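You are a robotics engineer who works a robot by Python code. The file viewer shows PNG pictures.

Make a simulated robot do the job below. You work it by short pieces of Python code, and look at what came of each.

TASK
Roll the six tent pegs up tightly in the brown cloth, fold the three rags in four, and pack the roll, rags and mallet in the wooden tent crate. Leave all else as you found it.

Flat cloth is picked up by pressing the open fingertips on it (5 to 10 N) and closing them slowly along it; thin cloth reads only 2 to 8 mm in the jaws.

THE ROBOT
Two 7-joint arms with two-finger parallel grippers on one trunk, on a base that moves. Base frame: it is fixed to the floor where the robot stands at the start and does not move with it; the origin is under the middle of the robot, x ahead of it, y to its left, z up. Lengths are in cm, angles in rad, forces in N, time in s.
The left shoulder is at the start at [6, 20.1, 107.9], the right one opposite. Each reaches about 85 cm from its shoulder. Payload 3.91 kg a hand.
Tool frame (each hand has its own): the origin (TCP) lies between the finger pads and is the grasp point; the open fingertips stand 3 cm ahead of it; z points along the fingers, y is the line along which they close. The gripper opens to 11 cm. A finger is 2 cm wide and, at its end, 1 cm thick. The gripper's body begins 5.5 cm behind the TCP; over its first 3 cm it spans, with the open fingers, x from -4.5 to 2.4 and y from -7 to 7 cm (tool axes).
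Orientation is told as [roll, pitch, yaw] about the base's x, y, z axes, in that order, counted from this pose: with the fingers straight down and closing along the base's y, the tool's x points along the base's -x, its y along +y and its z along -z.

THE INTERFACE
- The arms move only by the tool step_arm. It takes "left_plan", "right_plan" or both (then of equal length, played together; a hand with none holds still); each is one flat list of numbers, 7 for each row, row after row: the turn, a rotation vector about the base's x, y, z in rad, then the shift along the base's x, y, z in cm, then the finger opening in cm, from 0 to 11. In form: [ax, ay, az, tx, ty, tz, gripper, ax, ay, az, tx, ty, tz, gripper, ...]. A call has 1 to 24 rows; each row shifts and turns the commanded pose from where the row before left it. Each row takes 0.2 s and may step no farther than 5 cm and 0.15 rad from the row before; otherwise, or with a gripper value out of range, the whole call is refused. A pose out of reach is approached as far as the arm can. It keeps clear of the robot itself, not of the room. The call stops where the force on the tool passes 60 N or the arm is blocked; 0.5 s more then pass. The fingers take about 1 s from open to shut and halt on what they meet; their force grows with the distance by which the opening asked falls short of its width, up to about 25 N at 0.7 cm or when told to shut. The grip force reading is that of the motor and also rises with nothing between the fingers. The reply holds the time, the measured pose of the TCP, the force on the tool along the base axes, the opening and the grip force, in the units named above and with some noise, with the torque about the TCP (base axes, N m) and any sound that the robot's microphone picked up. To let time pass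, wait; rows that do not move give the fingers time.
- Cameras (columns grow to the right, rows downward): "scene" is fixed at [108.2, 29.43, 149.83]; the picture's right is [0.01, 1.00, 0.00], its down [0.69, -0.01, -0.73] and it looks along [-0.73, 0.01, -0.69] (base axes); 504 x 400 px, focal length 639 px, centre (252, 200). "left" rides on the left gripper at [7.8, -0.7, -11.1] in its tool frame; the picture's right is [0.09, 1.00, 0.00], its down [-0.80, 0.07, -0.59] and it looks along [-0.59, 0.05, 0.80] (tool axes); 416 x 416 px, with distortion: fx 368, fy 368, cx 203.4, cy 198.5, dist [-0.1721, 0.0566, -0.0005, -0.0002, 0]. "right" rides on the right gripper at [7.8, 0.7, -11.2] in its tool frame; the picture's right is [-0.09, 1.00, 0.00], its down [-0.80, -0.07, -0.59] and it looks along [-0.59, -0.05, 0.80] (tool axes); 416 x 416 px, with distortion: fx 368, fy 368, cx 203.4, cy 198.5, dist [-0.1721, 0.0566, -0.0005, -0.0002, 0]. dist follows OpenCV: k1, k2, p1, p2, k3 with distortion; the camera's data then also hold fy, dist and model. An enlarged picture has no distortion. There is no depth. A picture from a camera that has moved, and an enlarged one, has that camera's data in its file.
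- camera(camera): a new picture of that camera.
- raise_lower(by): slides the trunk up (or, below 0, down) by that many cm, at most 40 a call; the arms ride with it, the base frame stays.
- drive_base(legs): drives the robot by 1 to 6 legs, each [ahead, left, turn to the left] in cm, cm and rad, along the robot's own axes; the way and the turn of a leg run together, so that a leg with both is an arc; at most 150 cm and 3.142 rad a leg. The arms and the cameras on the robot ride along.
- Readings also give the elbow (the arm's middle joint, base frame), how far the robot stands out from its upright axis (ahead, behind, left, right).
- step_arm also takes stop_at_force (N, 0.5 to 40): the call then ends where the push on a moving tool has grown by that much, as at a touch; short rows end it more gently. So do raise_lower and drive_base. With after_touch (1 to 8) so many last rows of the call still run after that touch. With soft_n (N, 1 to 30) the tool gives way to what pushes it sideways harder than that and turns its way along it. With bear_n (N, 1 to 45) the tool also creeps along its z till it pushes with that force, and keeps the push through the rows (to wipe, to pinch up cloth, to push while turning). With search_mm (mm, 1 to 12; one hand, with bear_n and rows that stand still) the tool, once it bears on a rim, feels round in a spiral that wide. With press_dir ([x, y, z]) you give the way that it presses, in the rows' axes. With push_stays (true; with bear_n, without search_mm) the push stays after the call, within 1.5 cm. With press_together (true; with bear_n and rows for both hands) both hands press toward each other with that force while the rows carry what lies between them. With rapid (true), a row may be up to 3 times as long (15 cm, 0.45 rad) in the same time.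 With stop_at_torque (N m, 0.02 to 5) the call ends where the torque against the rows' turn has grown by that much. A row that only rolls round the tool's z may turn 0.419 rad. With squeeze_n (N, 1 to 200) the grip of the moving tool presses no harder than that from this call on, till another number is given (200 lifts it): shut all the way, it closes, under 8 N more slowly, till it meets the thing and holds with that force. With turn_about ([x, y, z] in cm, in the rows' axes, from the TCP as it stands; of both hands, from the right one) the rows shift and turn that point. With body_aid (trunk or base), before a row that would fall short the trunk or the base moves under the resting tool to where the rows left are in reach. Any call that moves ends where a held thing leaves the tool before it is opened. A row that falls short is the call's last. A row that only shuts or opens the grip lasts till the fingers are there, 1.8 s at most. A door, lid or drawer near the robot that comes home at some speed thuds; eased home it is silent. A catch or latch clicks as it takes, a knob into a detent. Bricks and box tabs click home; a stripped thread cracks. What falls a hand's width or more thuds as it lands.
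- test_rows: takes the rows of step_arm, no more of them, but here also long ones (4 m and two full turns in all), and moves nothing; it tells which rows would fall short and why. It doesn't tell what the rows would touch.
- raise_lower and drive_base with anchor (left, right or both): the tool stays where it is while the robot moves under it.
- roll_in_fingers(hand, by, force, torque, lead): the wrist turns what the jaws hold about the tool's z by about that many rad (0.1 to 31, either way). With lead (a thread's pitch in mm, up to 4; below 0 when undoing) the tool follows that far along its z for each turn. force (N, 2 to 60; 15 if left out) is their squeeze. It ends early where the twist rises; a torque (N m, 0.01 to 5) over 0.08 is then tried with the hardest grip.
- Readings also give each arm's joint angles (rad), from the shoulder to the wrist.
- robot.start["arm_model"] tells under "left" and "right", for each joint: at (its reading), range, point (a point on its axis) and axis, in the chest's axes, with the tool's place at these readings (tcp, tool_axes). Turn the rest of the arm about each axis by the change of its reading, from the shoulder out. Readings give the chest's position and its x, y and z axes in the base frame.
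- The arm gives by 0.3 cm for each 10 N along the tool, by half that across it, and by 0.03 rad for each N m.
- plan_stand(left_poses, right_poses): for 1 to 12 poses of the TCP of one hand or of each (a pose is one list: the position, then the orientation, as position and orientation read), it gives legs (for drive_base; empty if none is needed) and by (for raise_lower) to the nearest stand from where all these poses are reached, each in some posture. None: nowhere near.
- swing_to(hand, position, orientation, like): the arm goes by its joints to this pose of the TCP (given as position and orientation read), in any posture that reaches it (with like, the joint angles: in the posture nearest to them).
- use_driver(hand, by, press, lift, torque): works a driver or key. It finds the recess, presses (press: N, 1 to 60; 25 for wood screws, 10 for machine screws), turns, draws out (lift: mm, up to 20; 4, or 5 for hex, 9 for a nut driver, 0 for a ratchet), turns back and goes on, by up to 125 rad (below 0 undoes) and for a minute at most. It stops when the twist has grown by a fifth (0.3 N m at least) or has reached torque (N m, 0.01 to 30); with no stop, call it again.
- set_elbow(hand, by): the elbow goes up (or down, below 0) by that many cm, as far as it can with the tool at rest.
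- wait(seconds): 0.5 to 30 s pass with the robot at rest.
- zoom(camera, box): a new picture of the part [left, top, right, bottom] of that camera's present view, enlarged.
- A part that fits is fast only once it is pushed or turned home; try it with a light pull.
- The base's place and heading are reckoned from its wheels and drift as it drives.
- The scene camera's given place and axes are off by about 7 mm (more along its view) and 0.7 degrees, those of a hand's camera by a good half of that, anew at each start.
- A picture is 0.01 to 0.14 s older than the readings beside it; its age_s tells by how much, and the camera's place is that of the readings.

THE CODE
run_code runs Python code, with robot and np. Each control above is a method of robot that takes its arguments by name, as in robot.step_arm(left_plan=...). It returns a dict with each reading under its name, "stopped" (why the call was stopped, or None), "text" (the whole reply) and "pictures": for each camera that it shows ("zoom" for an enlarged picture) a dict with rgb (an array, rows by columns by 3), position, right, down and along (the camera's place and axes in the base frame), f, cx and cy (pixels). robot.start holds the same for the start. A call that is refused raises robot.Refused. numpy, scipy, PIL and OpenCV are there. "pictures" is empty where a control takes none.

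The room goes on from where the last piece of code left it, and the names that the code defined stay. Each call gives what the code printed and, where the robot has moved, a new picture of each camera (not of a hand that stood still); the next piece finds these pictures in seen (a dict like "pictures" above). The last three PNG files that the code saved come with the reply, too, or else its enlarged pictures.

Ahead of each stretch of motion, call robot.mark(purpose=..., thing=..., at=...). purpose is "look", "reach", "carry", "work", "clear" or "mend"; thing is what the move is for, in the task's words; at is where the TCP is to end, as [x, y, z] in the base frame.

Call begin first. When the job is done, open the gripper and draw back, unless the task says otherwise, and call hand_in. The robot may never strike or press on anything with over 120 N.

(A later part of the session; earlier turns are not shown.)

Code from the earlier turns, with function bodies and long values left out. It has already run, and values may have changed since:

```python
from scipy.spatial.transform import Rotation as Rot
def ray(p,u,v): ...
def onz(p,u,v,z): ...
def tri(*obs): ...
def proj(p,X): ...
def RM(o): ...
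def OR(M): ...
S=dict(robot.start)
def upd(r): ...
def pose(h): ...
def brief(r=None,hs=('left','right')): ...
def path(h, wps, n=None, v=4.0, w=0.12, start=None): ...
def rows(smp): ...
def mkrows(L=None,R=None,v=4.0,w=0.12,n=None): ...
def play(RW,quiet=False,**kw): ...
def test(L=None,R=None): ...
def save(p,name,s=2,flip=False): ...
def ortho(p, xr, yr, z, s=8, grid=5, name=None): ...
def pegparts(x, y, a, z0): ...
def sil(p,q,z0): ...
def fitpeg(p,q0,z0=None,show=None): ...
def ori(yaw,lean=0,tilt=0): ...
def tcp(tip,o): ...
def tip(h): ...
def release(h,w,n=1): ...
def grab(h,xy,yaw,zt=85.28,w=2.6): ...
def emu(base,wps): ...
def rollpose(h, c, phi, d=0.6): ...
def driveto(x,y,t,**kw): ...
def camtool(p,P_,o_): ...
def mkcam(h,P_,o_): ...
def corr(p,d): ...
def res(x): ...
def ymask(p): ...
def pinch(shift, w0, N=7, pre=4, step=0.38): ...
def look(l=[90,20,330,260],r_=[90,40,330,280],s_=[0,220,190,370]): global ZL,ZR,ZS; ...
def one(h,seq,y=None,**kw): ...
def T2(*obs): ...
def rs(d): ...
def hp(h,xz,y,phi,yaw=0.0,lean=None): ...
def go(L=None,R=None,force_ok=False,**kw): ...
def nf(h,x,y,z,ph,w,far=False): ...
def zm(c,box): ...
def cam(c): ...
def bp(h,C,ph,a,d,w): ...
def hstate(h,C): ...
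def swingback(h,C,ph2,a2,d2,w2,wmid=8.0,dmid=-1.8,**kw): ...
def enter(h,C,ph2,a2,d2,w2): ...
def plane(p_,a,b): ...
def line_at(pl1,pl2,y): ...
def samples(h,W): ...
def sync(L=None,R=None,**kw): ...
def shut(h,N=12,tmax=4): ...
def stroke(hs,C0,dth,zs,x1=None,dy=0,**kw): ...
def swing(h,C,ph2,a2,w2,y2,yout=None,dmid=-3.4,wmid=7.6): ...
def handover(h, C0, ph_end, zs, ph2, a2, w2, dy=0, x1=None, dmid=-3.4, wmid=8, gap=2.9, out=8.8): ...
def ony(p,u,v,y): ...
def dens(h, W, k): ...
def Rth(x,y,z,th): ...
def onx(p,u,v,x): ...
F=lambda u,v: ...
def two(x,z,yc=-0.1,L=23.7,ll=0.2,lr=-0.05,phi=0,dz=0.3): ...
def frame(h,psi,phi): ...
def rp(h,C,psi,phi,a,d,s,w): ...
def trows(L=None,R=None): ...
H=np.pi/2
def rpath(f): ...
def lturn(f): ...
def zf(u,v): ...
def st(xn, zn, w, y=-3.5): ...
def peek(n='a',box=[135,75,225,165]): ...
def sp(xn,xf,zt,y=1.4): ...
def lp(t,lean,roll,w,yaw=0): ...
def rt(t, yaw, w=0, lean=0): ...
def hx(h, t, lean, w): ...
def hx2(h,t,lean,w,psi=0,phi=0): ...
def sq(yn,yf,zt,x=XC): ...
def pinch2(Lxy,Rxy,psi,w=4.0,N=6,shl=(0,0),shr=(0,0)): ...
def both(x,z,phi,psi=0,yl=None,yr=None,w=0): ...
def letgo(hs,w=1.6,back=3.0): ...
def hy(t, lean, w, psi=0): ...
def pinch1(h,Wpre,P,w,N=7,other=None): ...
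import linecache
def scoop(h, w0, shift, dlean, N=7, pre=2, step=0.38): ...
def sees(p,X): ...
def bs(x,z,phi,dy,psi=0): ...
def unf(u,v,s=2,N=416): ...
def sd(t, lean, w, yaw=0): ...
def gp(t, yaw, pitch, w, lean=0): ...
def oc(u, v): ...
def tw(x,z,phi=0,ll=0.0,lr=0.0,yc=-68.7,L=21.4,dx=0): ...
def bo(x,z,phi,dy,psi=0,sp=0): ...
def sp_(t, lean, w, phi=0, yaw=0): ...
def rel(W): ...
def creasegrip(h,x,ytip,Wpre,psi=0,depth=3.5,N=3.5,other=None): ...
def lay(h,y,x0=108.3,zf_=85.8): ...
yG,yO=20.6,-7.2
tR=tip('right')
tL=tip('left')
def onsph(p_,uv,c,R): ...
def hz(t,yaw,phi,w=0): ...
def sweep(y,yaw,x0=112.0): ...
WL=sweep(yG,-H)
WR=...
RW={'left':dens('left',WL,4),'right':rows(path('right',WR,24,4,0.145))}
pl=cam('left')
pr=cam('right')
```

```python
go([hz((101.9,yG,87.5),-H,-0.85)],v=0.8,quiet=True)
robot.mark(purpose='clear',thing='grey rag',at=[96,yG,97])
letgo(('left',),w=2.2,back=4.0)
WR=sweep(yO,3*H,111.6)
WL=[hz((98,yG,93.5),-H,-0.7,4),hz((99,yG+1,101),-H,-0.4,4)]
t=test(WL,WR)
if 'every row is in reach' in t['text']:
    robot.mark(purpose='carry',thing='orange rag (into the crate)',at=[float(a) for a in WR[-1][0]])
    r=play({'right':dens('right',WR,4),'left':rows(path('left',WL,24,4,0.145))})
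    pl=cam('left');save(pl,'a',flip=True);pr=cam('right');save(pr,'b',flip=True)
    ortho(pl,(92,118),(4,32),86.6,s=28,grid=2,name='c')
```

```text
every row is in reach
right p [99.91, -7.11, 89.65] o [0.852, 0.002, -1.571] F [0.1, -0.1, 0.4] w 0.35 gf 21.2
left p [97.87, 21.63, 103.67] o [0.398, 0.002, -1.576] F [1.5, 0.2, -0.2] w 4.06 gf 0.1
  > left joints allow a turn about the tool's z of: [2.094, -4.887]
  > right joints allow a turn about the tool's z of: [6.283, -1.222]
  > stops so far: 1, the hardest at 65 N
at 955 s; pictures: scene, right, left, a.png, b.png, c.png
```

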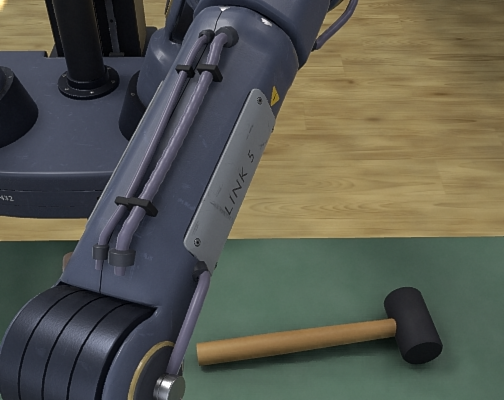

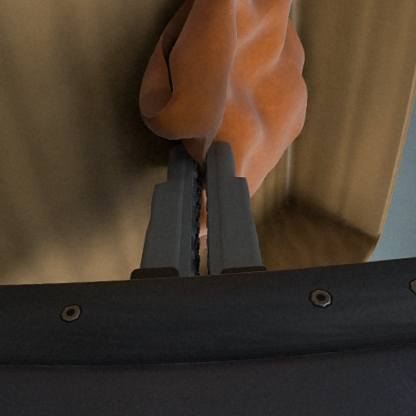

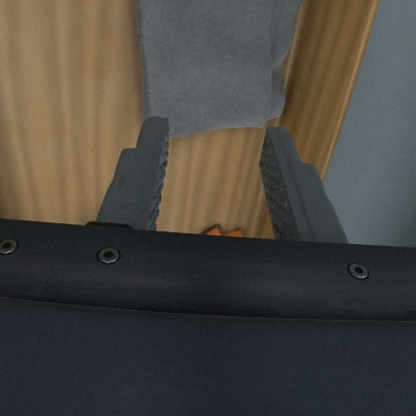

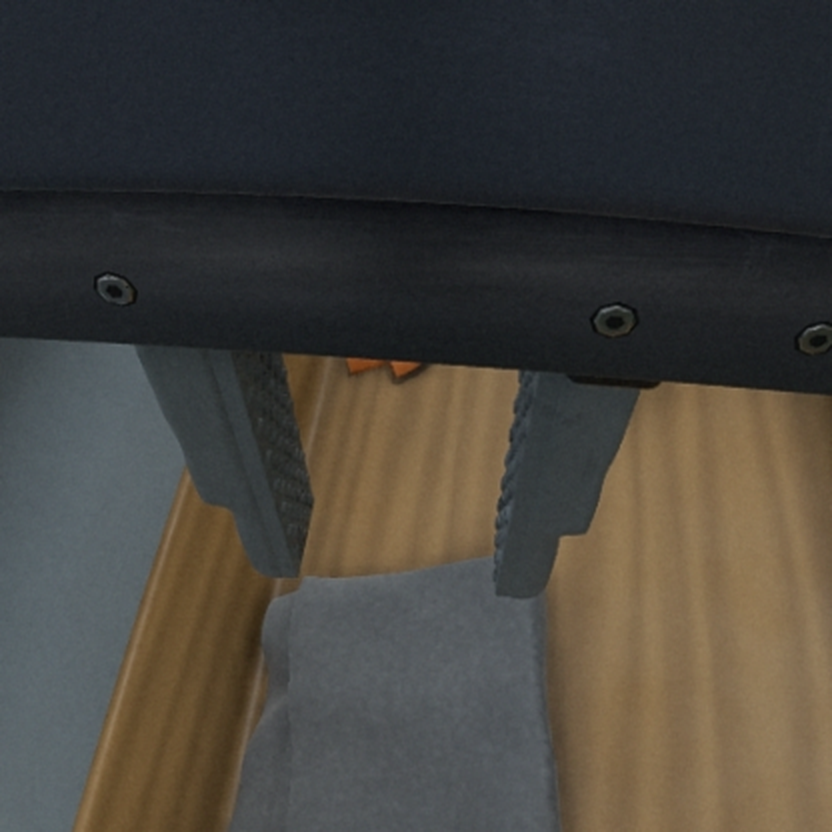

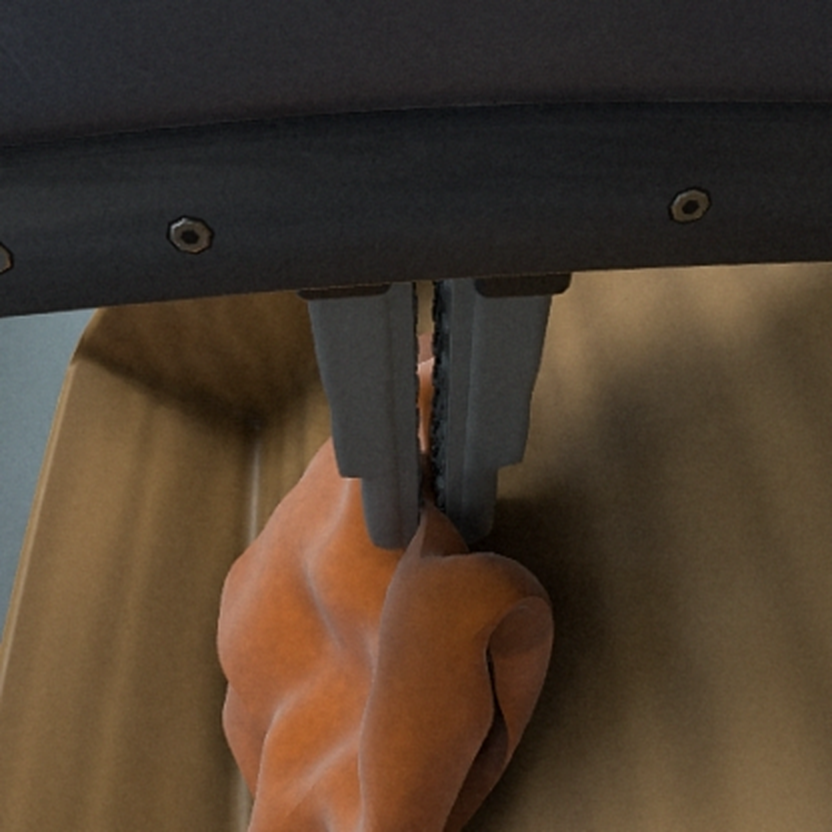

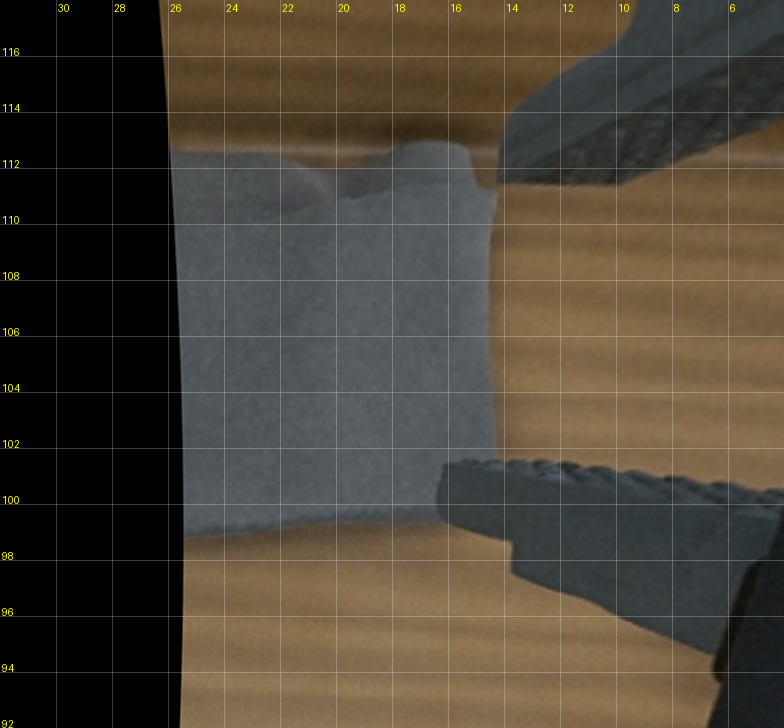

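```python
go(None,[hz((101.3,yO,87.5),3*H,-0.85)],v=0.8,quiet=True)
robot.mark(purpose='clear',thing='orange rag',at=[96,yO,97])
letgo(('right',),w=2.2,back=4.0)
WR=[hz((98,yO,93.5),3*H,-0.7,4),hz((99,yO-1,101),3*H,-0.4,4.7)]
WL=[hz((97,25,103),-H,-0.3,4.5)]
r=go(WL,WR,v=3,w=0.12)
pr=cam('right');save(pr,'b',flip=True);ortho(pr,(92,118),(-18,10),86.6,s=28,grid=2,name='c')
pl=cam('left');ortho(pl,(84,118),(8,36),86.3,s=24,grid=2,name='a')
```

```text
left p [96.1, 25.02, 105.88] o [0.304, -0.002, -1.569] F [1.2, 0.1, -0.2] w 4.52 gf 0.1
right p [97.86, -8.25, 103.86] o [0.396, -0.002, -1.569] F [0.1, -0.2, -0.1] w 4.7 gf 0.1
  > left joints allow a turn about the tool's z of: [1.92, -4.887]
  > right joints allow a turn about the tool's z of: [5.061, -1.396]
  > stops so far: 1, the hardest at 65 N
at 959 s; pictures: scene, right, left, b.png, c.png, a.png
```

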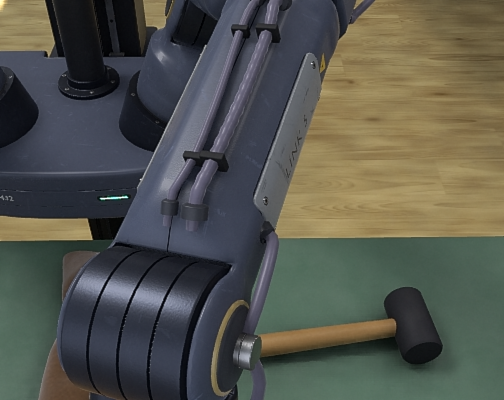

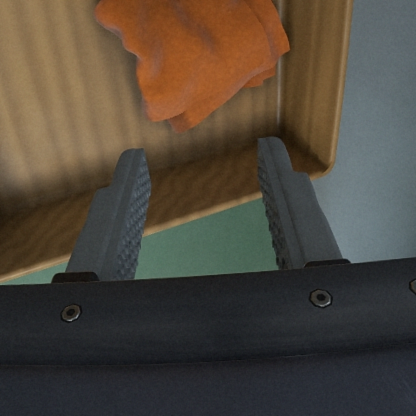

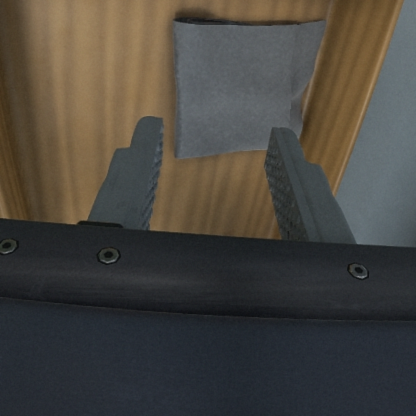

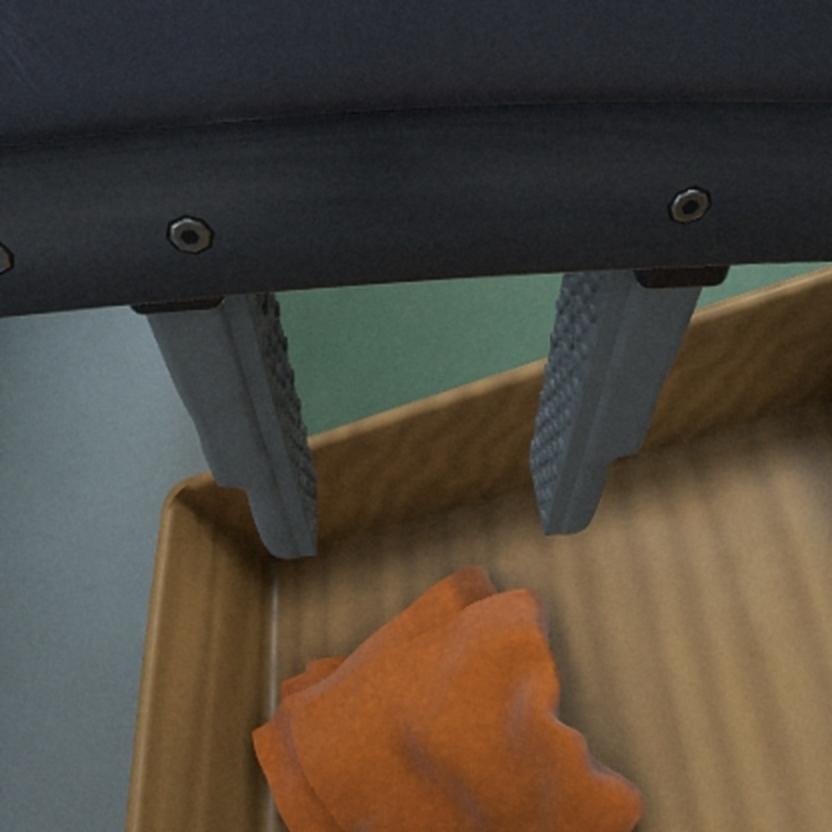

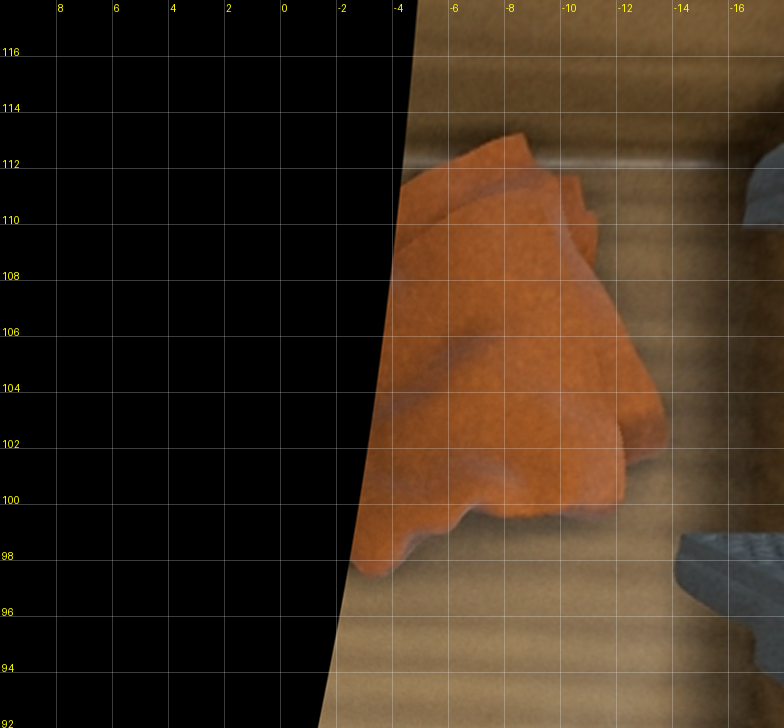

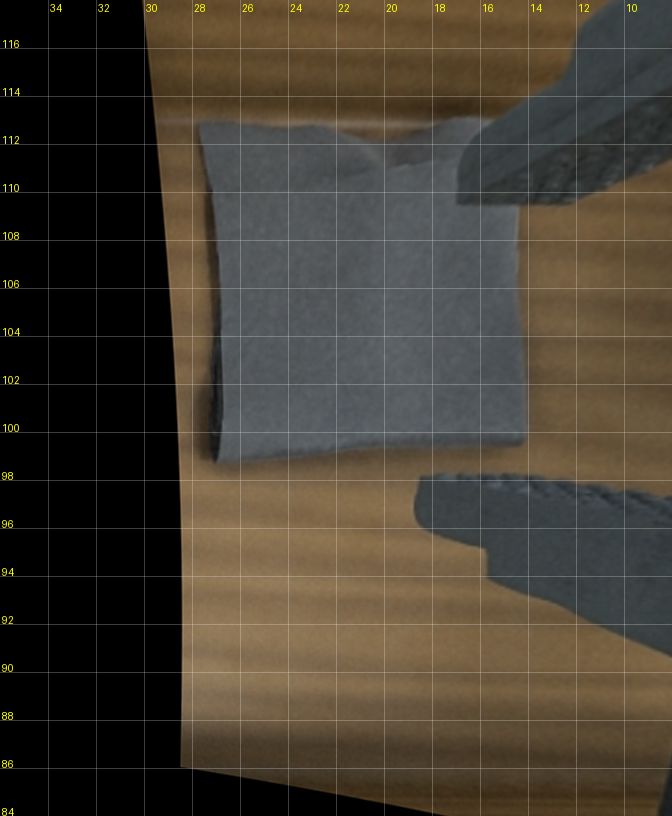

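```python
WR=[hz((88,-14,104),3*H-0.5,-0.25,4.7),hz((72,-23,100),3*H-1.2,-0.05,4.7),hz((60.5,-25.5,94),np.pi,0,4.7)]
WL=[hx2('left',(99,16,104),0.3,4.5,0,-0.35)]
t=test(WL,WR)
if 'every row is in reach' in t['text']:
    robot.mark(purpose='reach',thing='white rag',at=[61,-26,88.3])
    r=go(WL,WR,v=4,w=0.13)
    pr=cam('right');ortho(pr,(50,72),(-34,-10),86.3,s=28,grid=2,name='c')
    pl=cam('left');z1=zm('left',[130,90,330,240]);save(z1,'b',flip=True);ortho(pl,(92,118),(-18,18),86.6,s=24,grid=2,name='a')
```

```text
every row is in reach
left p [98.08, 16.79, 106.6] o [0.365, -0.281, -1.674] F [0.9, 0.4, -0.9] w 4.52 gf 0.1
right p [60.47, -25.46, 96.96] o [0.005, 0.004, 3.14] F [0.0, 0.0, 0.0] w 4.7 gf 0.1
  > left joints allow a turn about the tool's z of: [1.92, -4.887]
  > right joints allow a turn about the tool's z of: [4.538, -2.269]
  > stops so far: 1, the hardest at 65 N
at 962 s; pictures: scene, right, left, c.png, b.png, a.png
```

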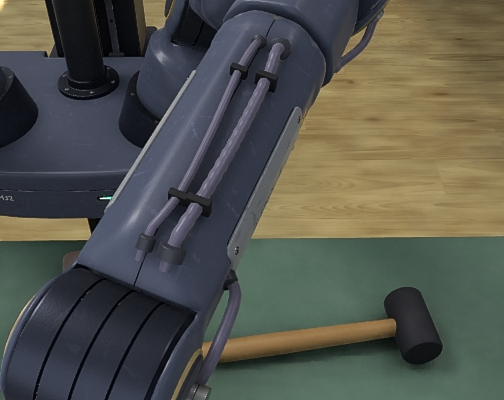

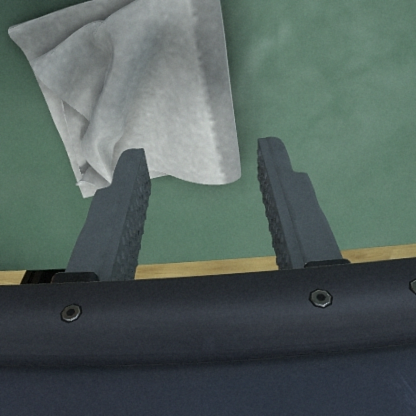

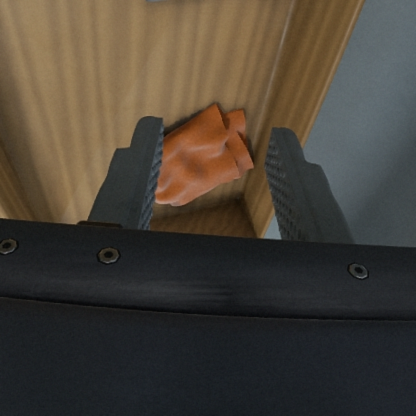

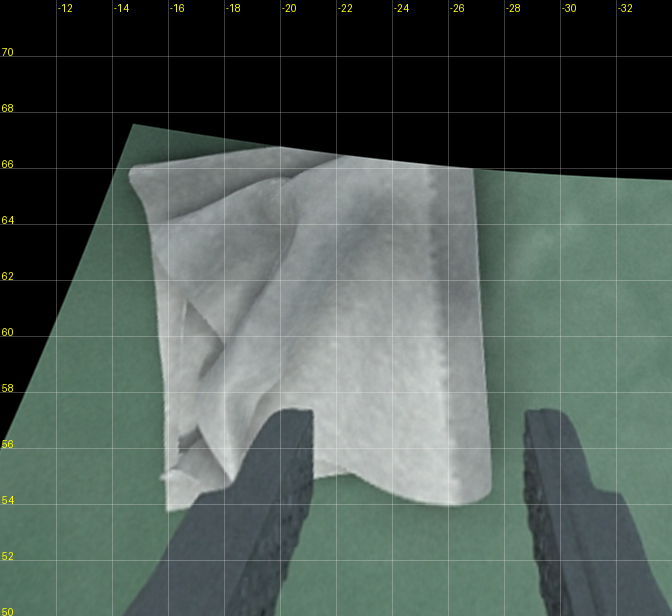

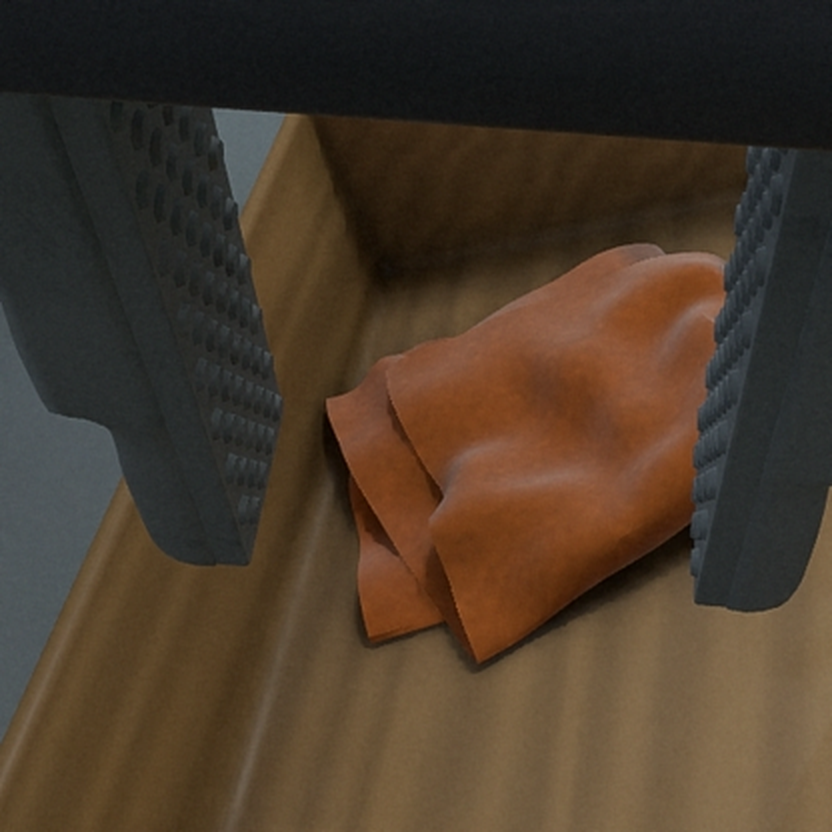

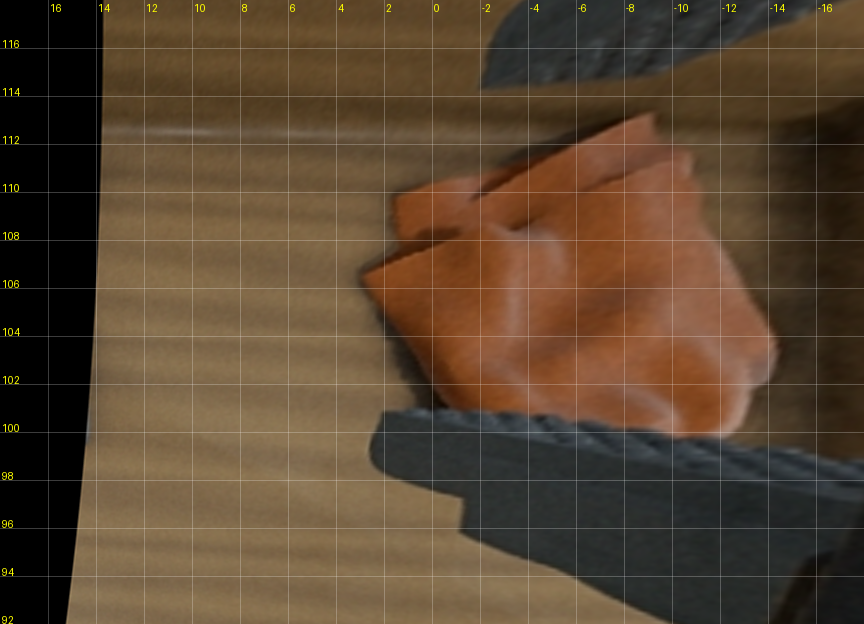

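```python
THING='white rag'
w=4.9;P=hy((61.0,-27.2+3.7-w/2,85.3),0.05,w,np.pi+0.05)
WL=[hz((85,28,103),-H,-0.2,5),hz((68,40,99),-H+0.05,0,5),hz((62.8,44.5,96),-H+0.1,0,5)]
WR=[(P[0]+[0,0,4],P[1],w),(P[0]+[0,0,1.0],P[1],w)]
t=test(WL,WR)
if 'every row is in reach' in t['text']:
    robot.mark(purpose='reach',thing='white rag',at=[float(a) for a in P[0]])
    go(WL,WR,v=4,w=0.13,quiet=True,squeeze_n=200)
    go(R=[(P[0]-[0,0,0.1],P[1],w)],v=0.45,stop_at_force=2.5,quiet=True)
    print('touch',tip('right'),S['right_moment'])
    scoop('right',w,w/2-0.3,-0.02,N=3.5,pre=1,step=0.5)
    if S['right_gripper_width']>0.15:
        robot.mark(purpose='carry',thing='white rag',at=[62,-21,103])
        r=go(None,[hz((61,-23,89),np.pi+0.05,0),hz((61.3,-21.8,94),np.pi+0.05,0),hz((63,-21,100),np.pi,0)],v=2.2)
    pr=cam('right');save(pr,'a',flip=True);pl=cam('left');ortho(pl,(52,72),(20,58),87.2,s=22,grid=2,name='b')
```

```text
every row is in reach
touch [ 60.993 -25.945  85.233] [0.03, -0.06, 0.0]
right p [60.99, -24.05, 88.33] o [-0.065, 0.002, -3.091] F [-0.2, -1.4, 4.9] w 0.58 gf 17.9
  > right joints allow a turn about the tool's z of: [4.712, -2.094]
  > stops so far: 1, the hardest at 65 N
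right p [63.03, -20.94, 102.92] o [-0.007, 0.0, -3.142] F [-0.3, -0.3, -0.2] w 0.55 gf 16.9
  > right joints allow a turn about the tool's z of: [4.363, -2.443]
  > stops so far: 1, the hardest at 65 N
at 971 s; pictures: scene, right, left, a.png, b.png
```

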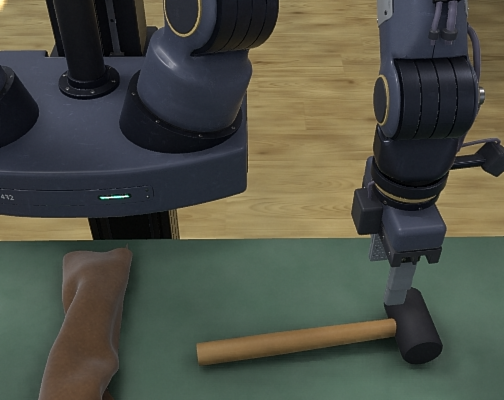

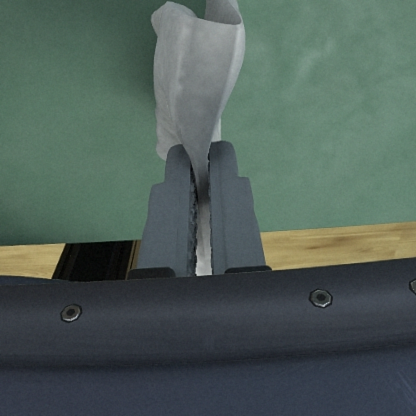

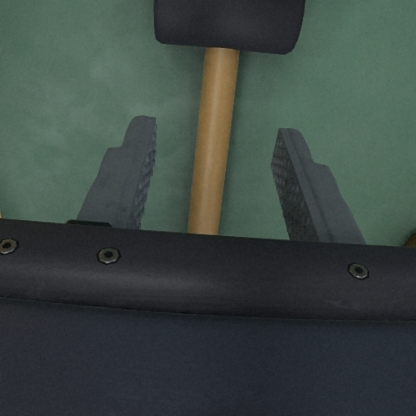

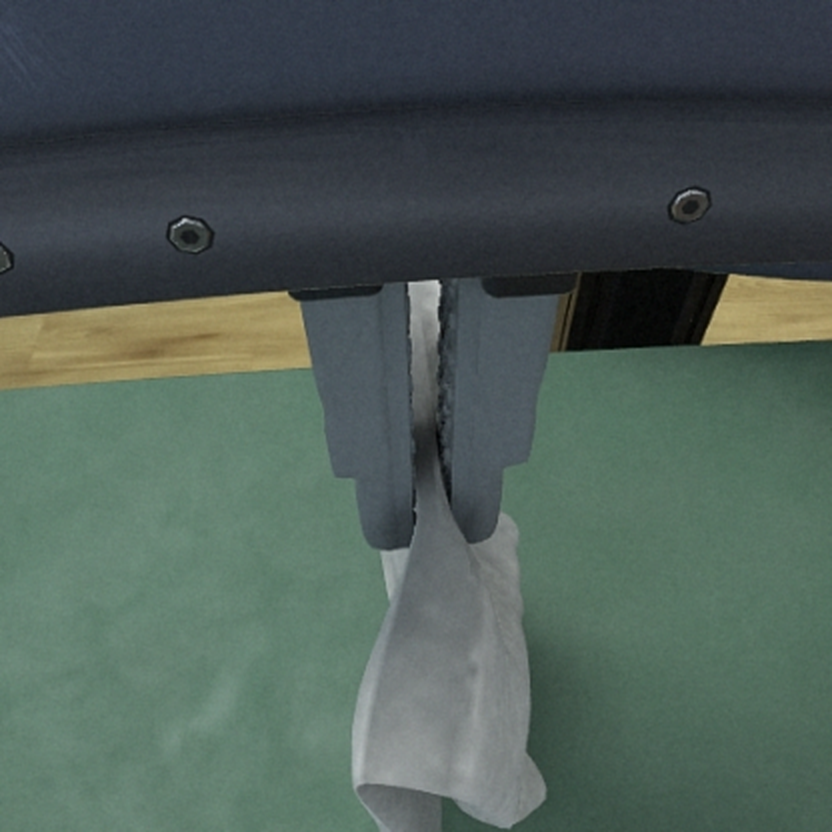

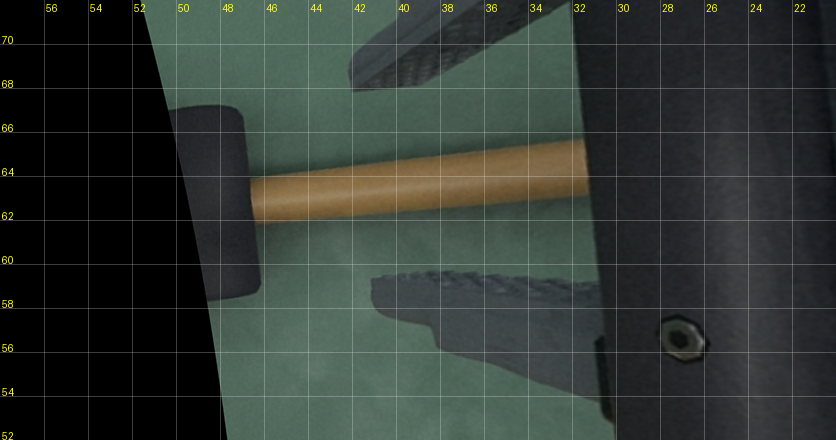

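```python
yW=7.9
W1=[hz((74,-12,106),np.pi-0.6,-0.15),hz((90,1,107),H+0.4,-0.5),hz((104,yW,102),H,-0.85)]
W2=sweep(yW,H,111.6)
t=test(None,W1+W2)
if 'every row is in reach' in t['text']:
    robot.mark(purpose='carry',thing='white rag (into the crate)',at=[float(a) for a in W2[-1][0]])
    r=go(None,W1,v=3.5,w=0.12,quiet=True)
    pr=cam('right');save(pr,'a',flip=True)
    r=play({'right':dens('right',W2,4)})
    pr=cam('right');save(pr,'b',flip=True)
```

```text
every row is in reach
right p [99.95, 7.91, 89.67] o [-0.85, 0.005, 1.569] F [-0.2, -0.1, -0.2] w 0.49 gf 14.5
  > right joints allow a turn about the tool's z of: [1.92, -4.189]
  > stops so far: 1, the hardest at 65 N
at 984 s; pictures: scene, right, a.png, b.png
```

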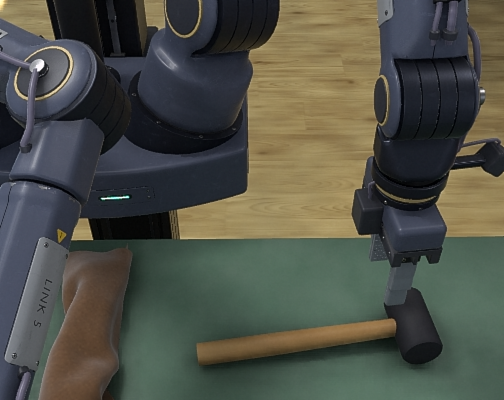

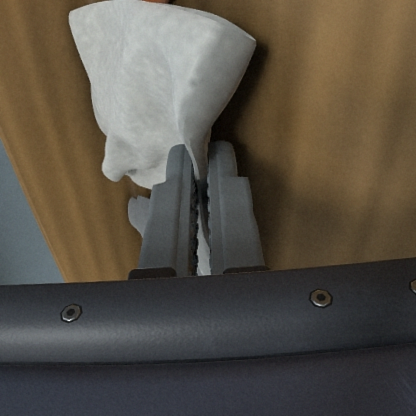

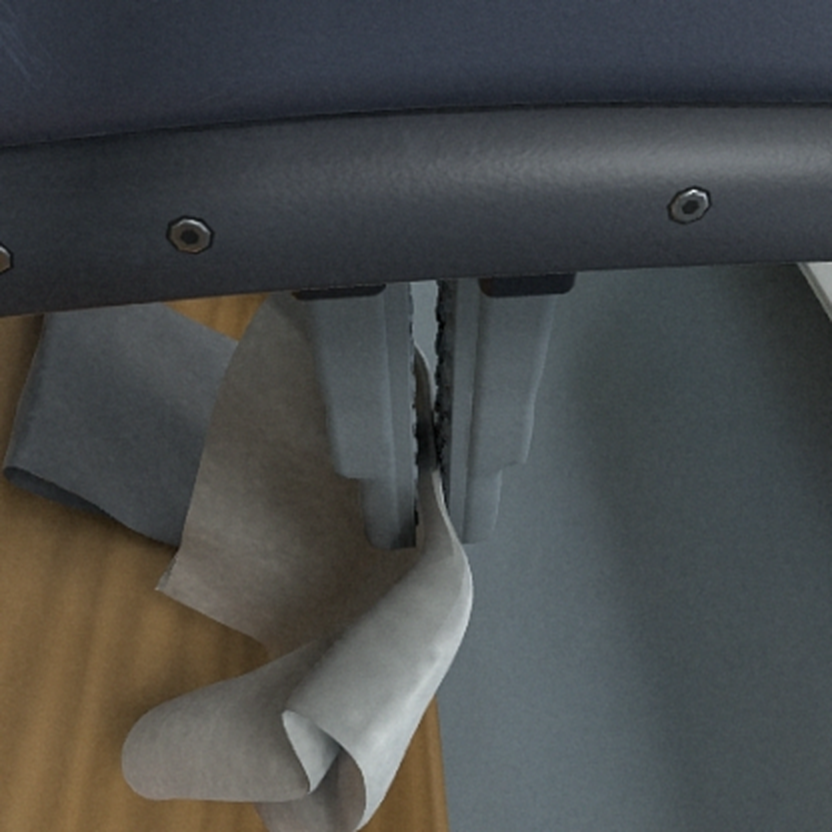

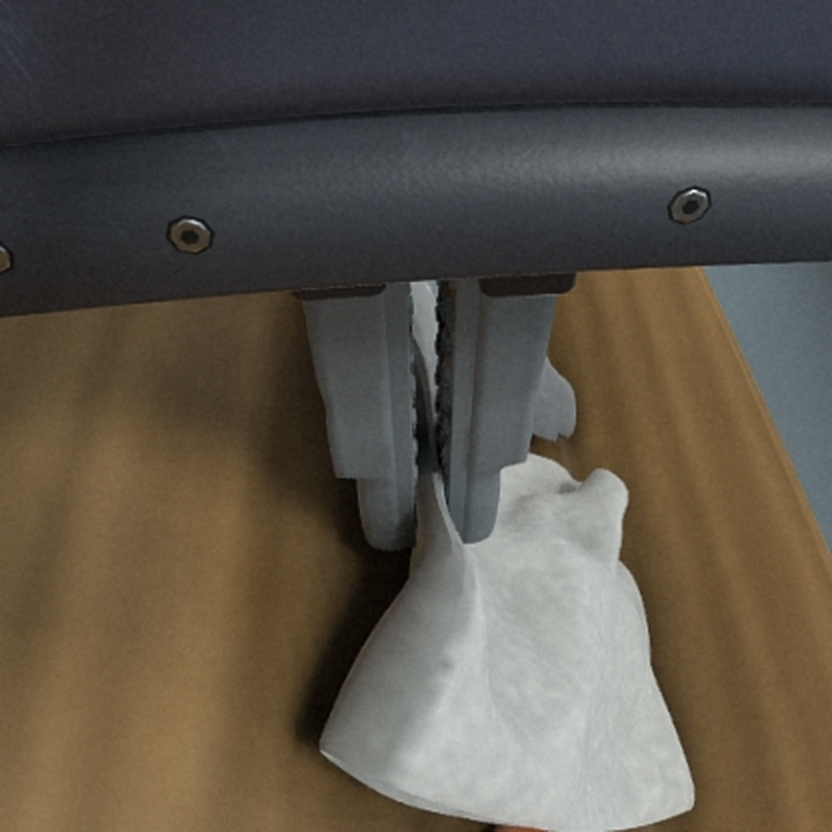

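```python
go(None,[hz((101.3,yW,87.5),H,-0.85)],v=0.8,quiet=True)
robot.mark(purpose='clear',thing='white rag',at=[96,yW,103])
letgo(('right',),w=2.3,back=4.0)
r=go(None,[hz((98,yW-1,93.5),H,-0.7,5),hz((98,2,103),H,-0.35,7)],v=3,w=0.12)
pr=cam('right');save(pr,'b',flip=True);ortho(pr,(84,118),(-8,32),86.6,s=22,grid=2,name='c')
```

```text
right p [96.95, 1.98, 105.88] o [-0.353, -0.004, 1.574] F [-0.2, 0.1, -0.3] w 7.02 gf 0.1
  > right joints allow a turn about the tool's z of: [1.571, -4.712]
  > stops so far: 1, the hardest at 65 N
at 988 s; pictures: scene, right, b.png, c.png
```

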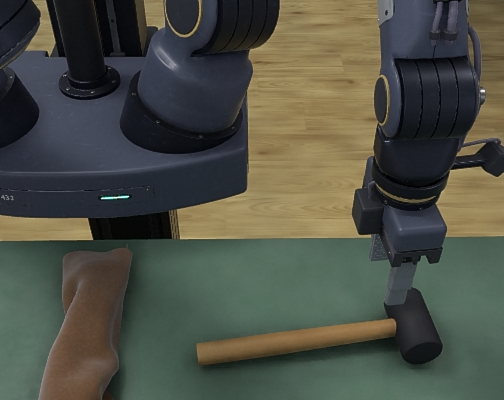

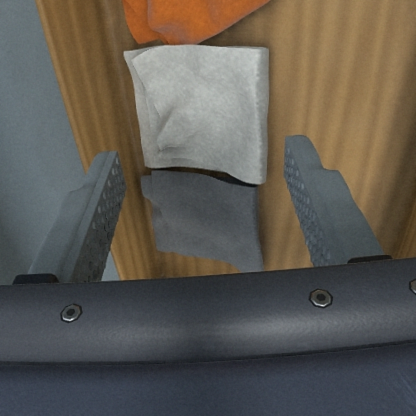

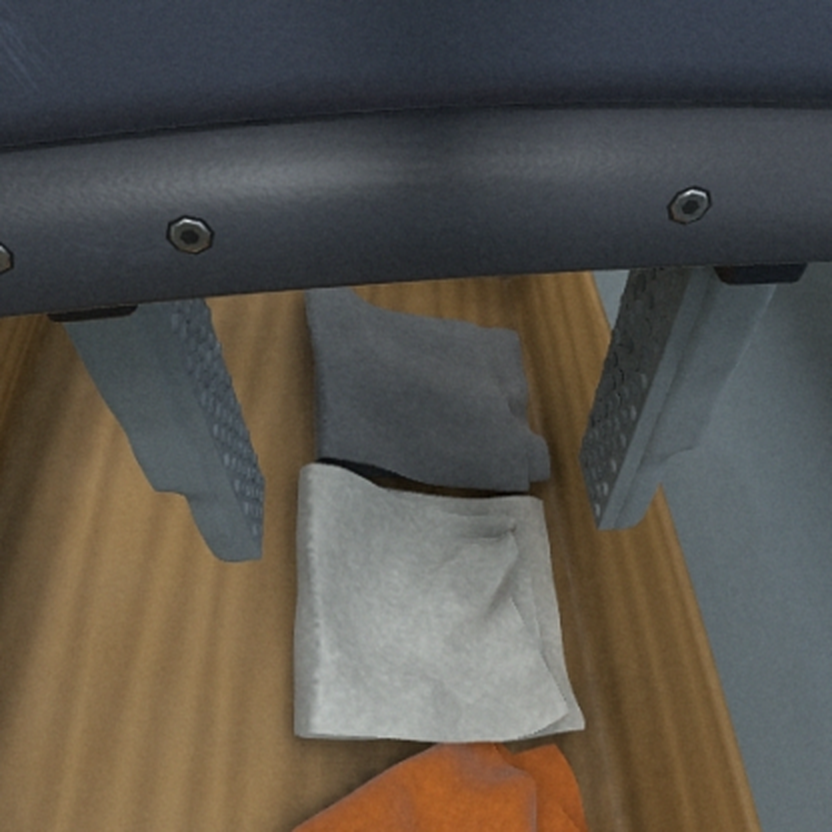

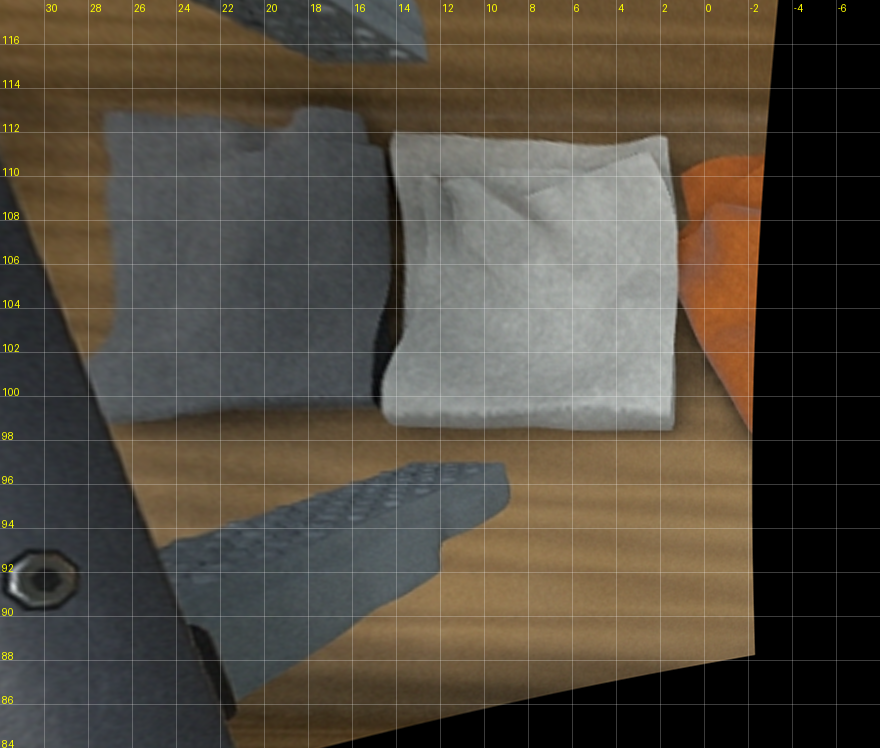

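```python
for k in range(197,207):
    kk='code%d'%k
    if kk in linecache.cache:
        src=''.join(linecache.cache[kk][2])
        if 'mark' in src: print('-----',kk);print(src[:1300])
zs=zm('scene',[0,235,200,400]);save(zs,'a',s=2)
ortho(cam('scene'),(44,74),(0,24),87.5,s=28,grid=2,name='b')
```

```text
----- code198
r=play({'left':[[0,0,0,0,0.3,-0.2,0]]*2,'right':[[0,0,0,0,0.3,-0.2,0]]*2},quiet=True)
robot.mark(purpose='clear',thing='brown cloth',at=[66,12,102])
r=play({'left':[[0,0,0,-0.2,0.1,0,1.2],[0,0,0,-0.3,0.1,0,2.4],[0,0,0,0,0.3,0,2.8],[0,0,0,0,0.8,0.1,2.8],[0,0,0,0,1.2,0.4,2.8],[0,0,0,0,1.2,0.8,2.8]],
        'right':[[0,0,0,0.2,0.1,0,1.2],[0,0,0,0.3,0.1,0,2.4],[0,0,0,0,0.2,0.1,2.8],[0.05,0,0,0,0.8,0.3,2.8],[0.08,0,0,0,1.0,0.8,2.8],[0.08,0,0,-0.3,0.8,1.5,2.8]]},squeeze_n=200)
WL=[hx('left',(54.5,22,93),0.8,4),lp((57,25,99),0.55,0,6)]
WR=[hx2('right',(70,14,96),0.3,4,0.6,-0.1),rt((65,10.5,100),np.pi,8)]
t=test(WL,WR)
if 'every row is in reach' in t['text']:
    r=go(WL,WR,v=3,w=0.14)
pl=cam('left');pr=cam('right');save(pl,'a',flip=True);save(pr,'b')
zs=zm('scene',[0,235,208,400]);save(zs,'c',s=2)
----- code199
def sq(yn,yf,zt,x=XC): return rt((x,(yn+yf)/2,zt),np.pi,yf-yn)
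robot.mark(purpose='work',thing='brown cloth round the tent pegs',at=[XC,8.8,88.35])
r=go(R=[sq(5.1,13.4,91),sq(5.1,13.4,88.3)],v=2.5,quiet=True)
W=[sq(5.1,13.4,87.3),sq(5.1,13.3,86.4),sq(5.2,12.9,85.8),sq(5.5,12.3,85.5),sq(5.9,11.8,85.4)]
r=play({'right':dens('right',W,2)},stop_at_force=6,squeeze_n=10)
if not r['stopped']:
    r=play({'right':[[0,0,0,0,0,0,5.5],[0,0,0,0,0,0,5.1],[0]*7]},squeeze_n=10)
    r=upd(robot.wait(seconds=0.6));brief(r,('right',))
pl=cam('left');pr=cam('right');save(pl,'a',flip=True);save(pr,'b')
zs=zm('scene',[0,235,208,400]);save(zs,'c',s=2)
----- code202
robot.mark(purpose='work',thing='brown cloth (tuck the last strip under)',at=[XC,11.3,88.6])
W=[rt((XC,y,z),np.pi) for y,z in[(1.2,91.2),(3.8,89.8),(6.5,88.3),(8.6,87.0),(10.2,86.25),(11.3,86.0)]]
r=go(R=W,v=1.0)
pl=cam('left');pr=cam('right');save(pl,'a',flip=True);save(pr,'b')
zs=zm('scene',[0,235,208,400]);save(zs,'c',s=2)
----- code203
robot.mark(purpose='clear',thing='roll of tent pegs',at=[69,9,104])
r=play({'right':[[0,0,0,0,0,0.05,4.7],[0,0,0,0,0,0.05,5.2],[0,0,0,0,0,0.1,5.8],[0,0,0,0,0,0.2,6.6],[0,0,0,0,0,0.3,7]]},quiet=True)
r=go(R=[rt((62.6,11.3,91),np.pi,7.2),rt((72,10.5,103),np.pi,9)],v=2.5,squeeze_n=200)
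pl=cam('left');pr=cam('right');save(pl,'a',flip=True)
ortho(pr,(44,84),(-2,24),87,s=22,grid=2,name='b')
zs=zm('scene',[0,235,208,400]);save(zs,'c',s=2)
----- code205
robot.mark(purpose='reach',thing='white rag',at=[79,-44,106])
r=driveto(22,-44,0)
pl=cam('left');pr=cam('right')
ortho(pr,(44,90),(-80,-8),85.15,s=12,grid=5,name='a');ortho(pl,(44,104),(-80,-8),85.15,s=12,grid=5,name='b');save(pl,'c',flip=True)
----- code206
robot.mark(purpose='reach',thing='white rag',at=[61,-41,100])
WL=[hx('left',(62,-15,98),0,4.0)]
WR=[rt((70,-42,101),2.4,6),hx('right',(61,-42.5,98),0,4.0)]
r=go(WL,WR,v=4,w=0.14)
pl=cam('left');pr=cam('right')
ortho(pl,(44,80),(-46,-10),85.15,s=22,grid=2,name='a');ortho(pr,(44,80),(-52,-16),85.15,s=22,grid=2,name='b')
at 988 s; pictures: a.png, b.png
```

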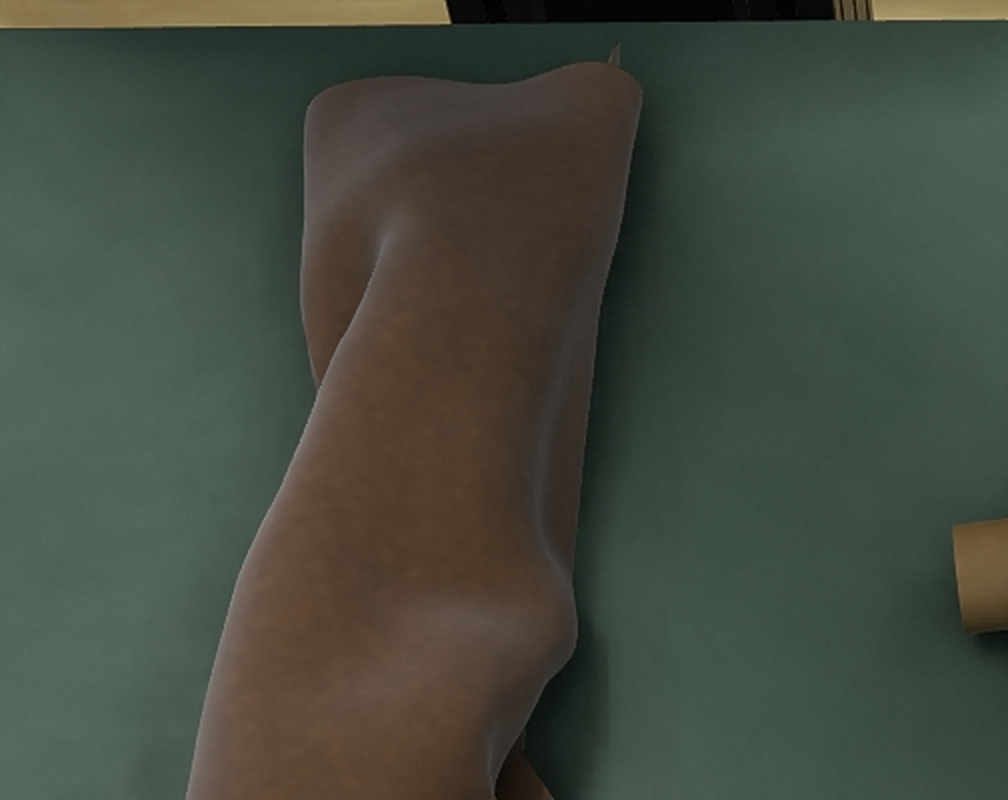

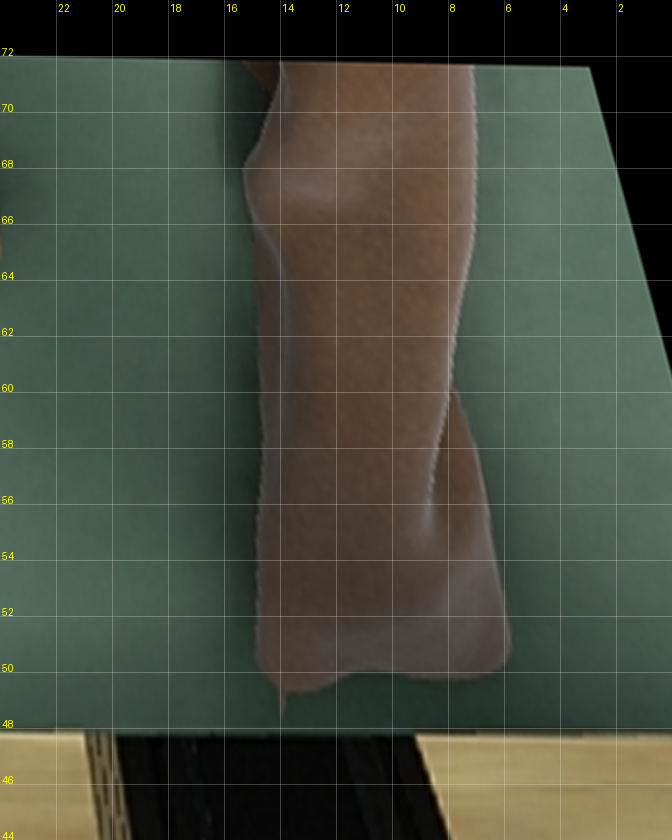

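```python
W=[hz((85,7,103),H+0.8,-0.15,8),hz((71,11,100),np.pi,0,8.6)]
t=test(None,W+[hz((62.5,11.3,85.4),np.pi,0,8.6)])
if 'every row is in reach' in t['text']:
    robot.mark(purpose='reach',thing='roll of tent pegs',at=[62.5,11.3,88.4])
    r=go(None,W,v=3.5,w=0.13)
    pr=cam('right');save(pr,'a');ortho(pr,(44,84),(-2,24),87,s=22,grid=2,name='b')
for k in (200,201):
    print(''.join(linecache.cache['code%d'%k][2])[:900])
```

```text
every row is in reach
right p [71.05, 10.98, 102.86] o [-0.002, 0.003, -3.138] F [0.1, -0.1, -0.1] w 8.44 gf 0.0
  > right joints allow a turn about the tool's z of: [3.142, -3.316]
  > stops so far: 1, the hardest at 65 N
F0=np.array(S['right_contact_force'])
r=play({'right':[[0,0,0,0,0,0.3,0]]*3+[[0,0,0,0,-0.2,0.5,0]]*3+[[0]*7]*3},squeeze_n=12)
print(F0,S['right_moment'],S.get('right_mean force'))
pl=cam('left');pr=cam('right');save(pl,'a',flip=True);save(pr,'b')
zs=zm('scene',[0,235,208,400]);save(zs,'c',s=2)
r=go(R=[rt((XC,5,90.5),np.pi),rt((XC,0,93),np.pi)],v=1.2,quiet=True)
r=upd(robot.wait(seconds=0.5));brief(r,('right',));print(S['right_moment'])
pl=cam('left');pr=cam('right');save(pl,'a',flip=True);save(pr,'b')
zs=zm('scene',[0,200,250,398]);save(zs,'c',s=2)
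at 992 s; pictures: scene, right, a.png, b.png
```

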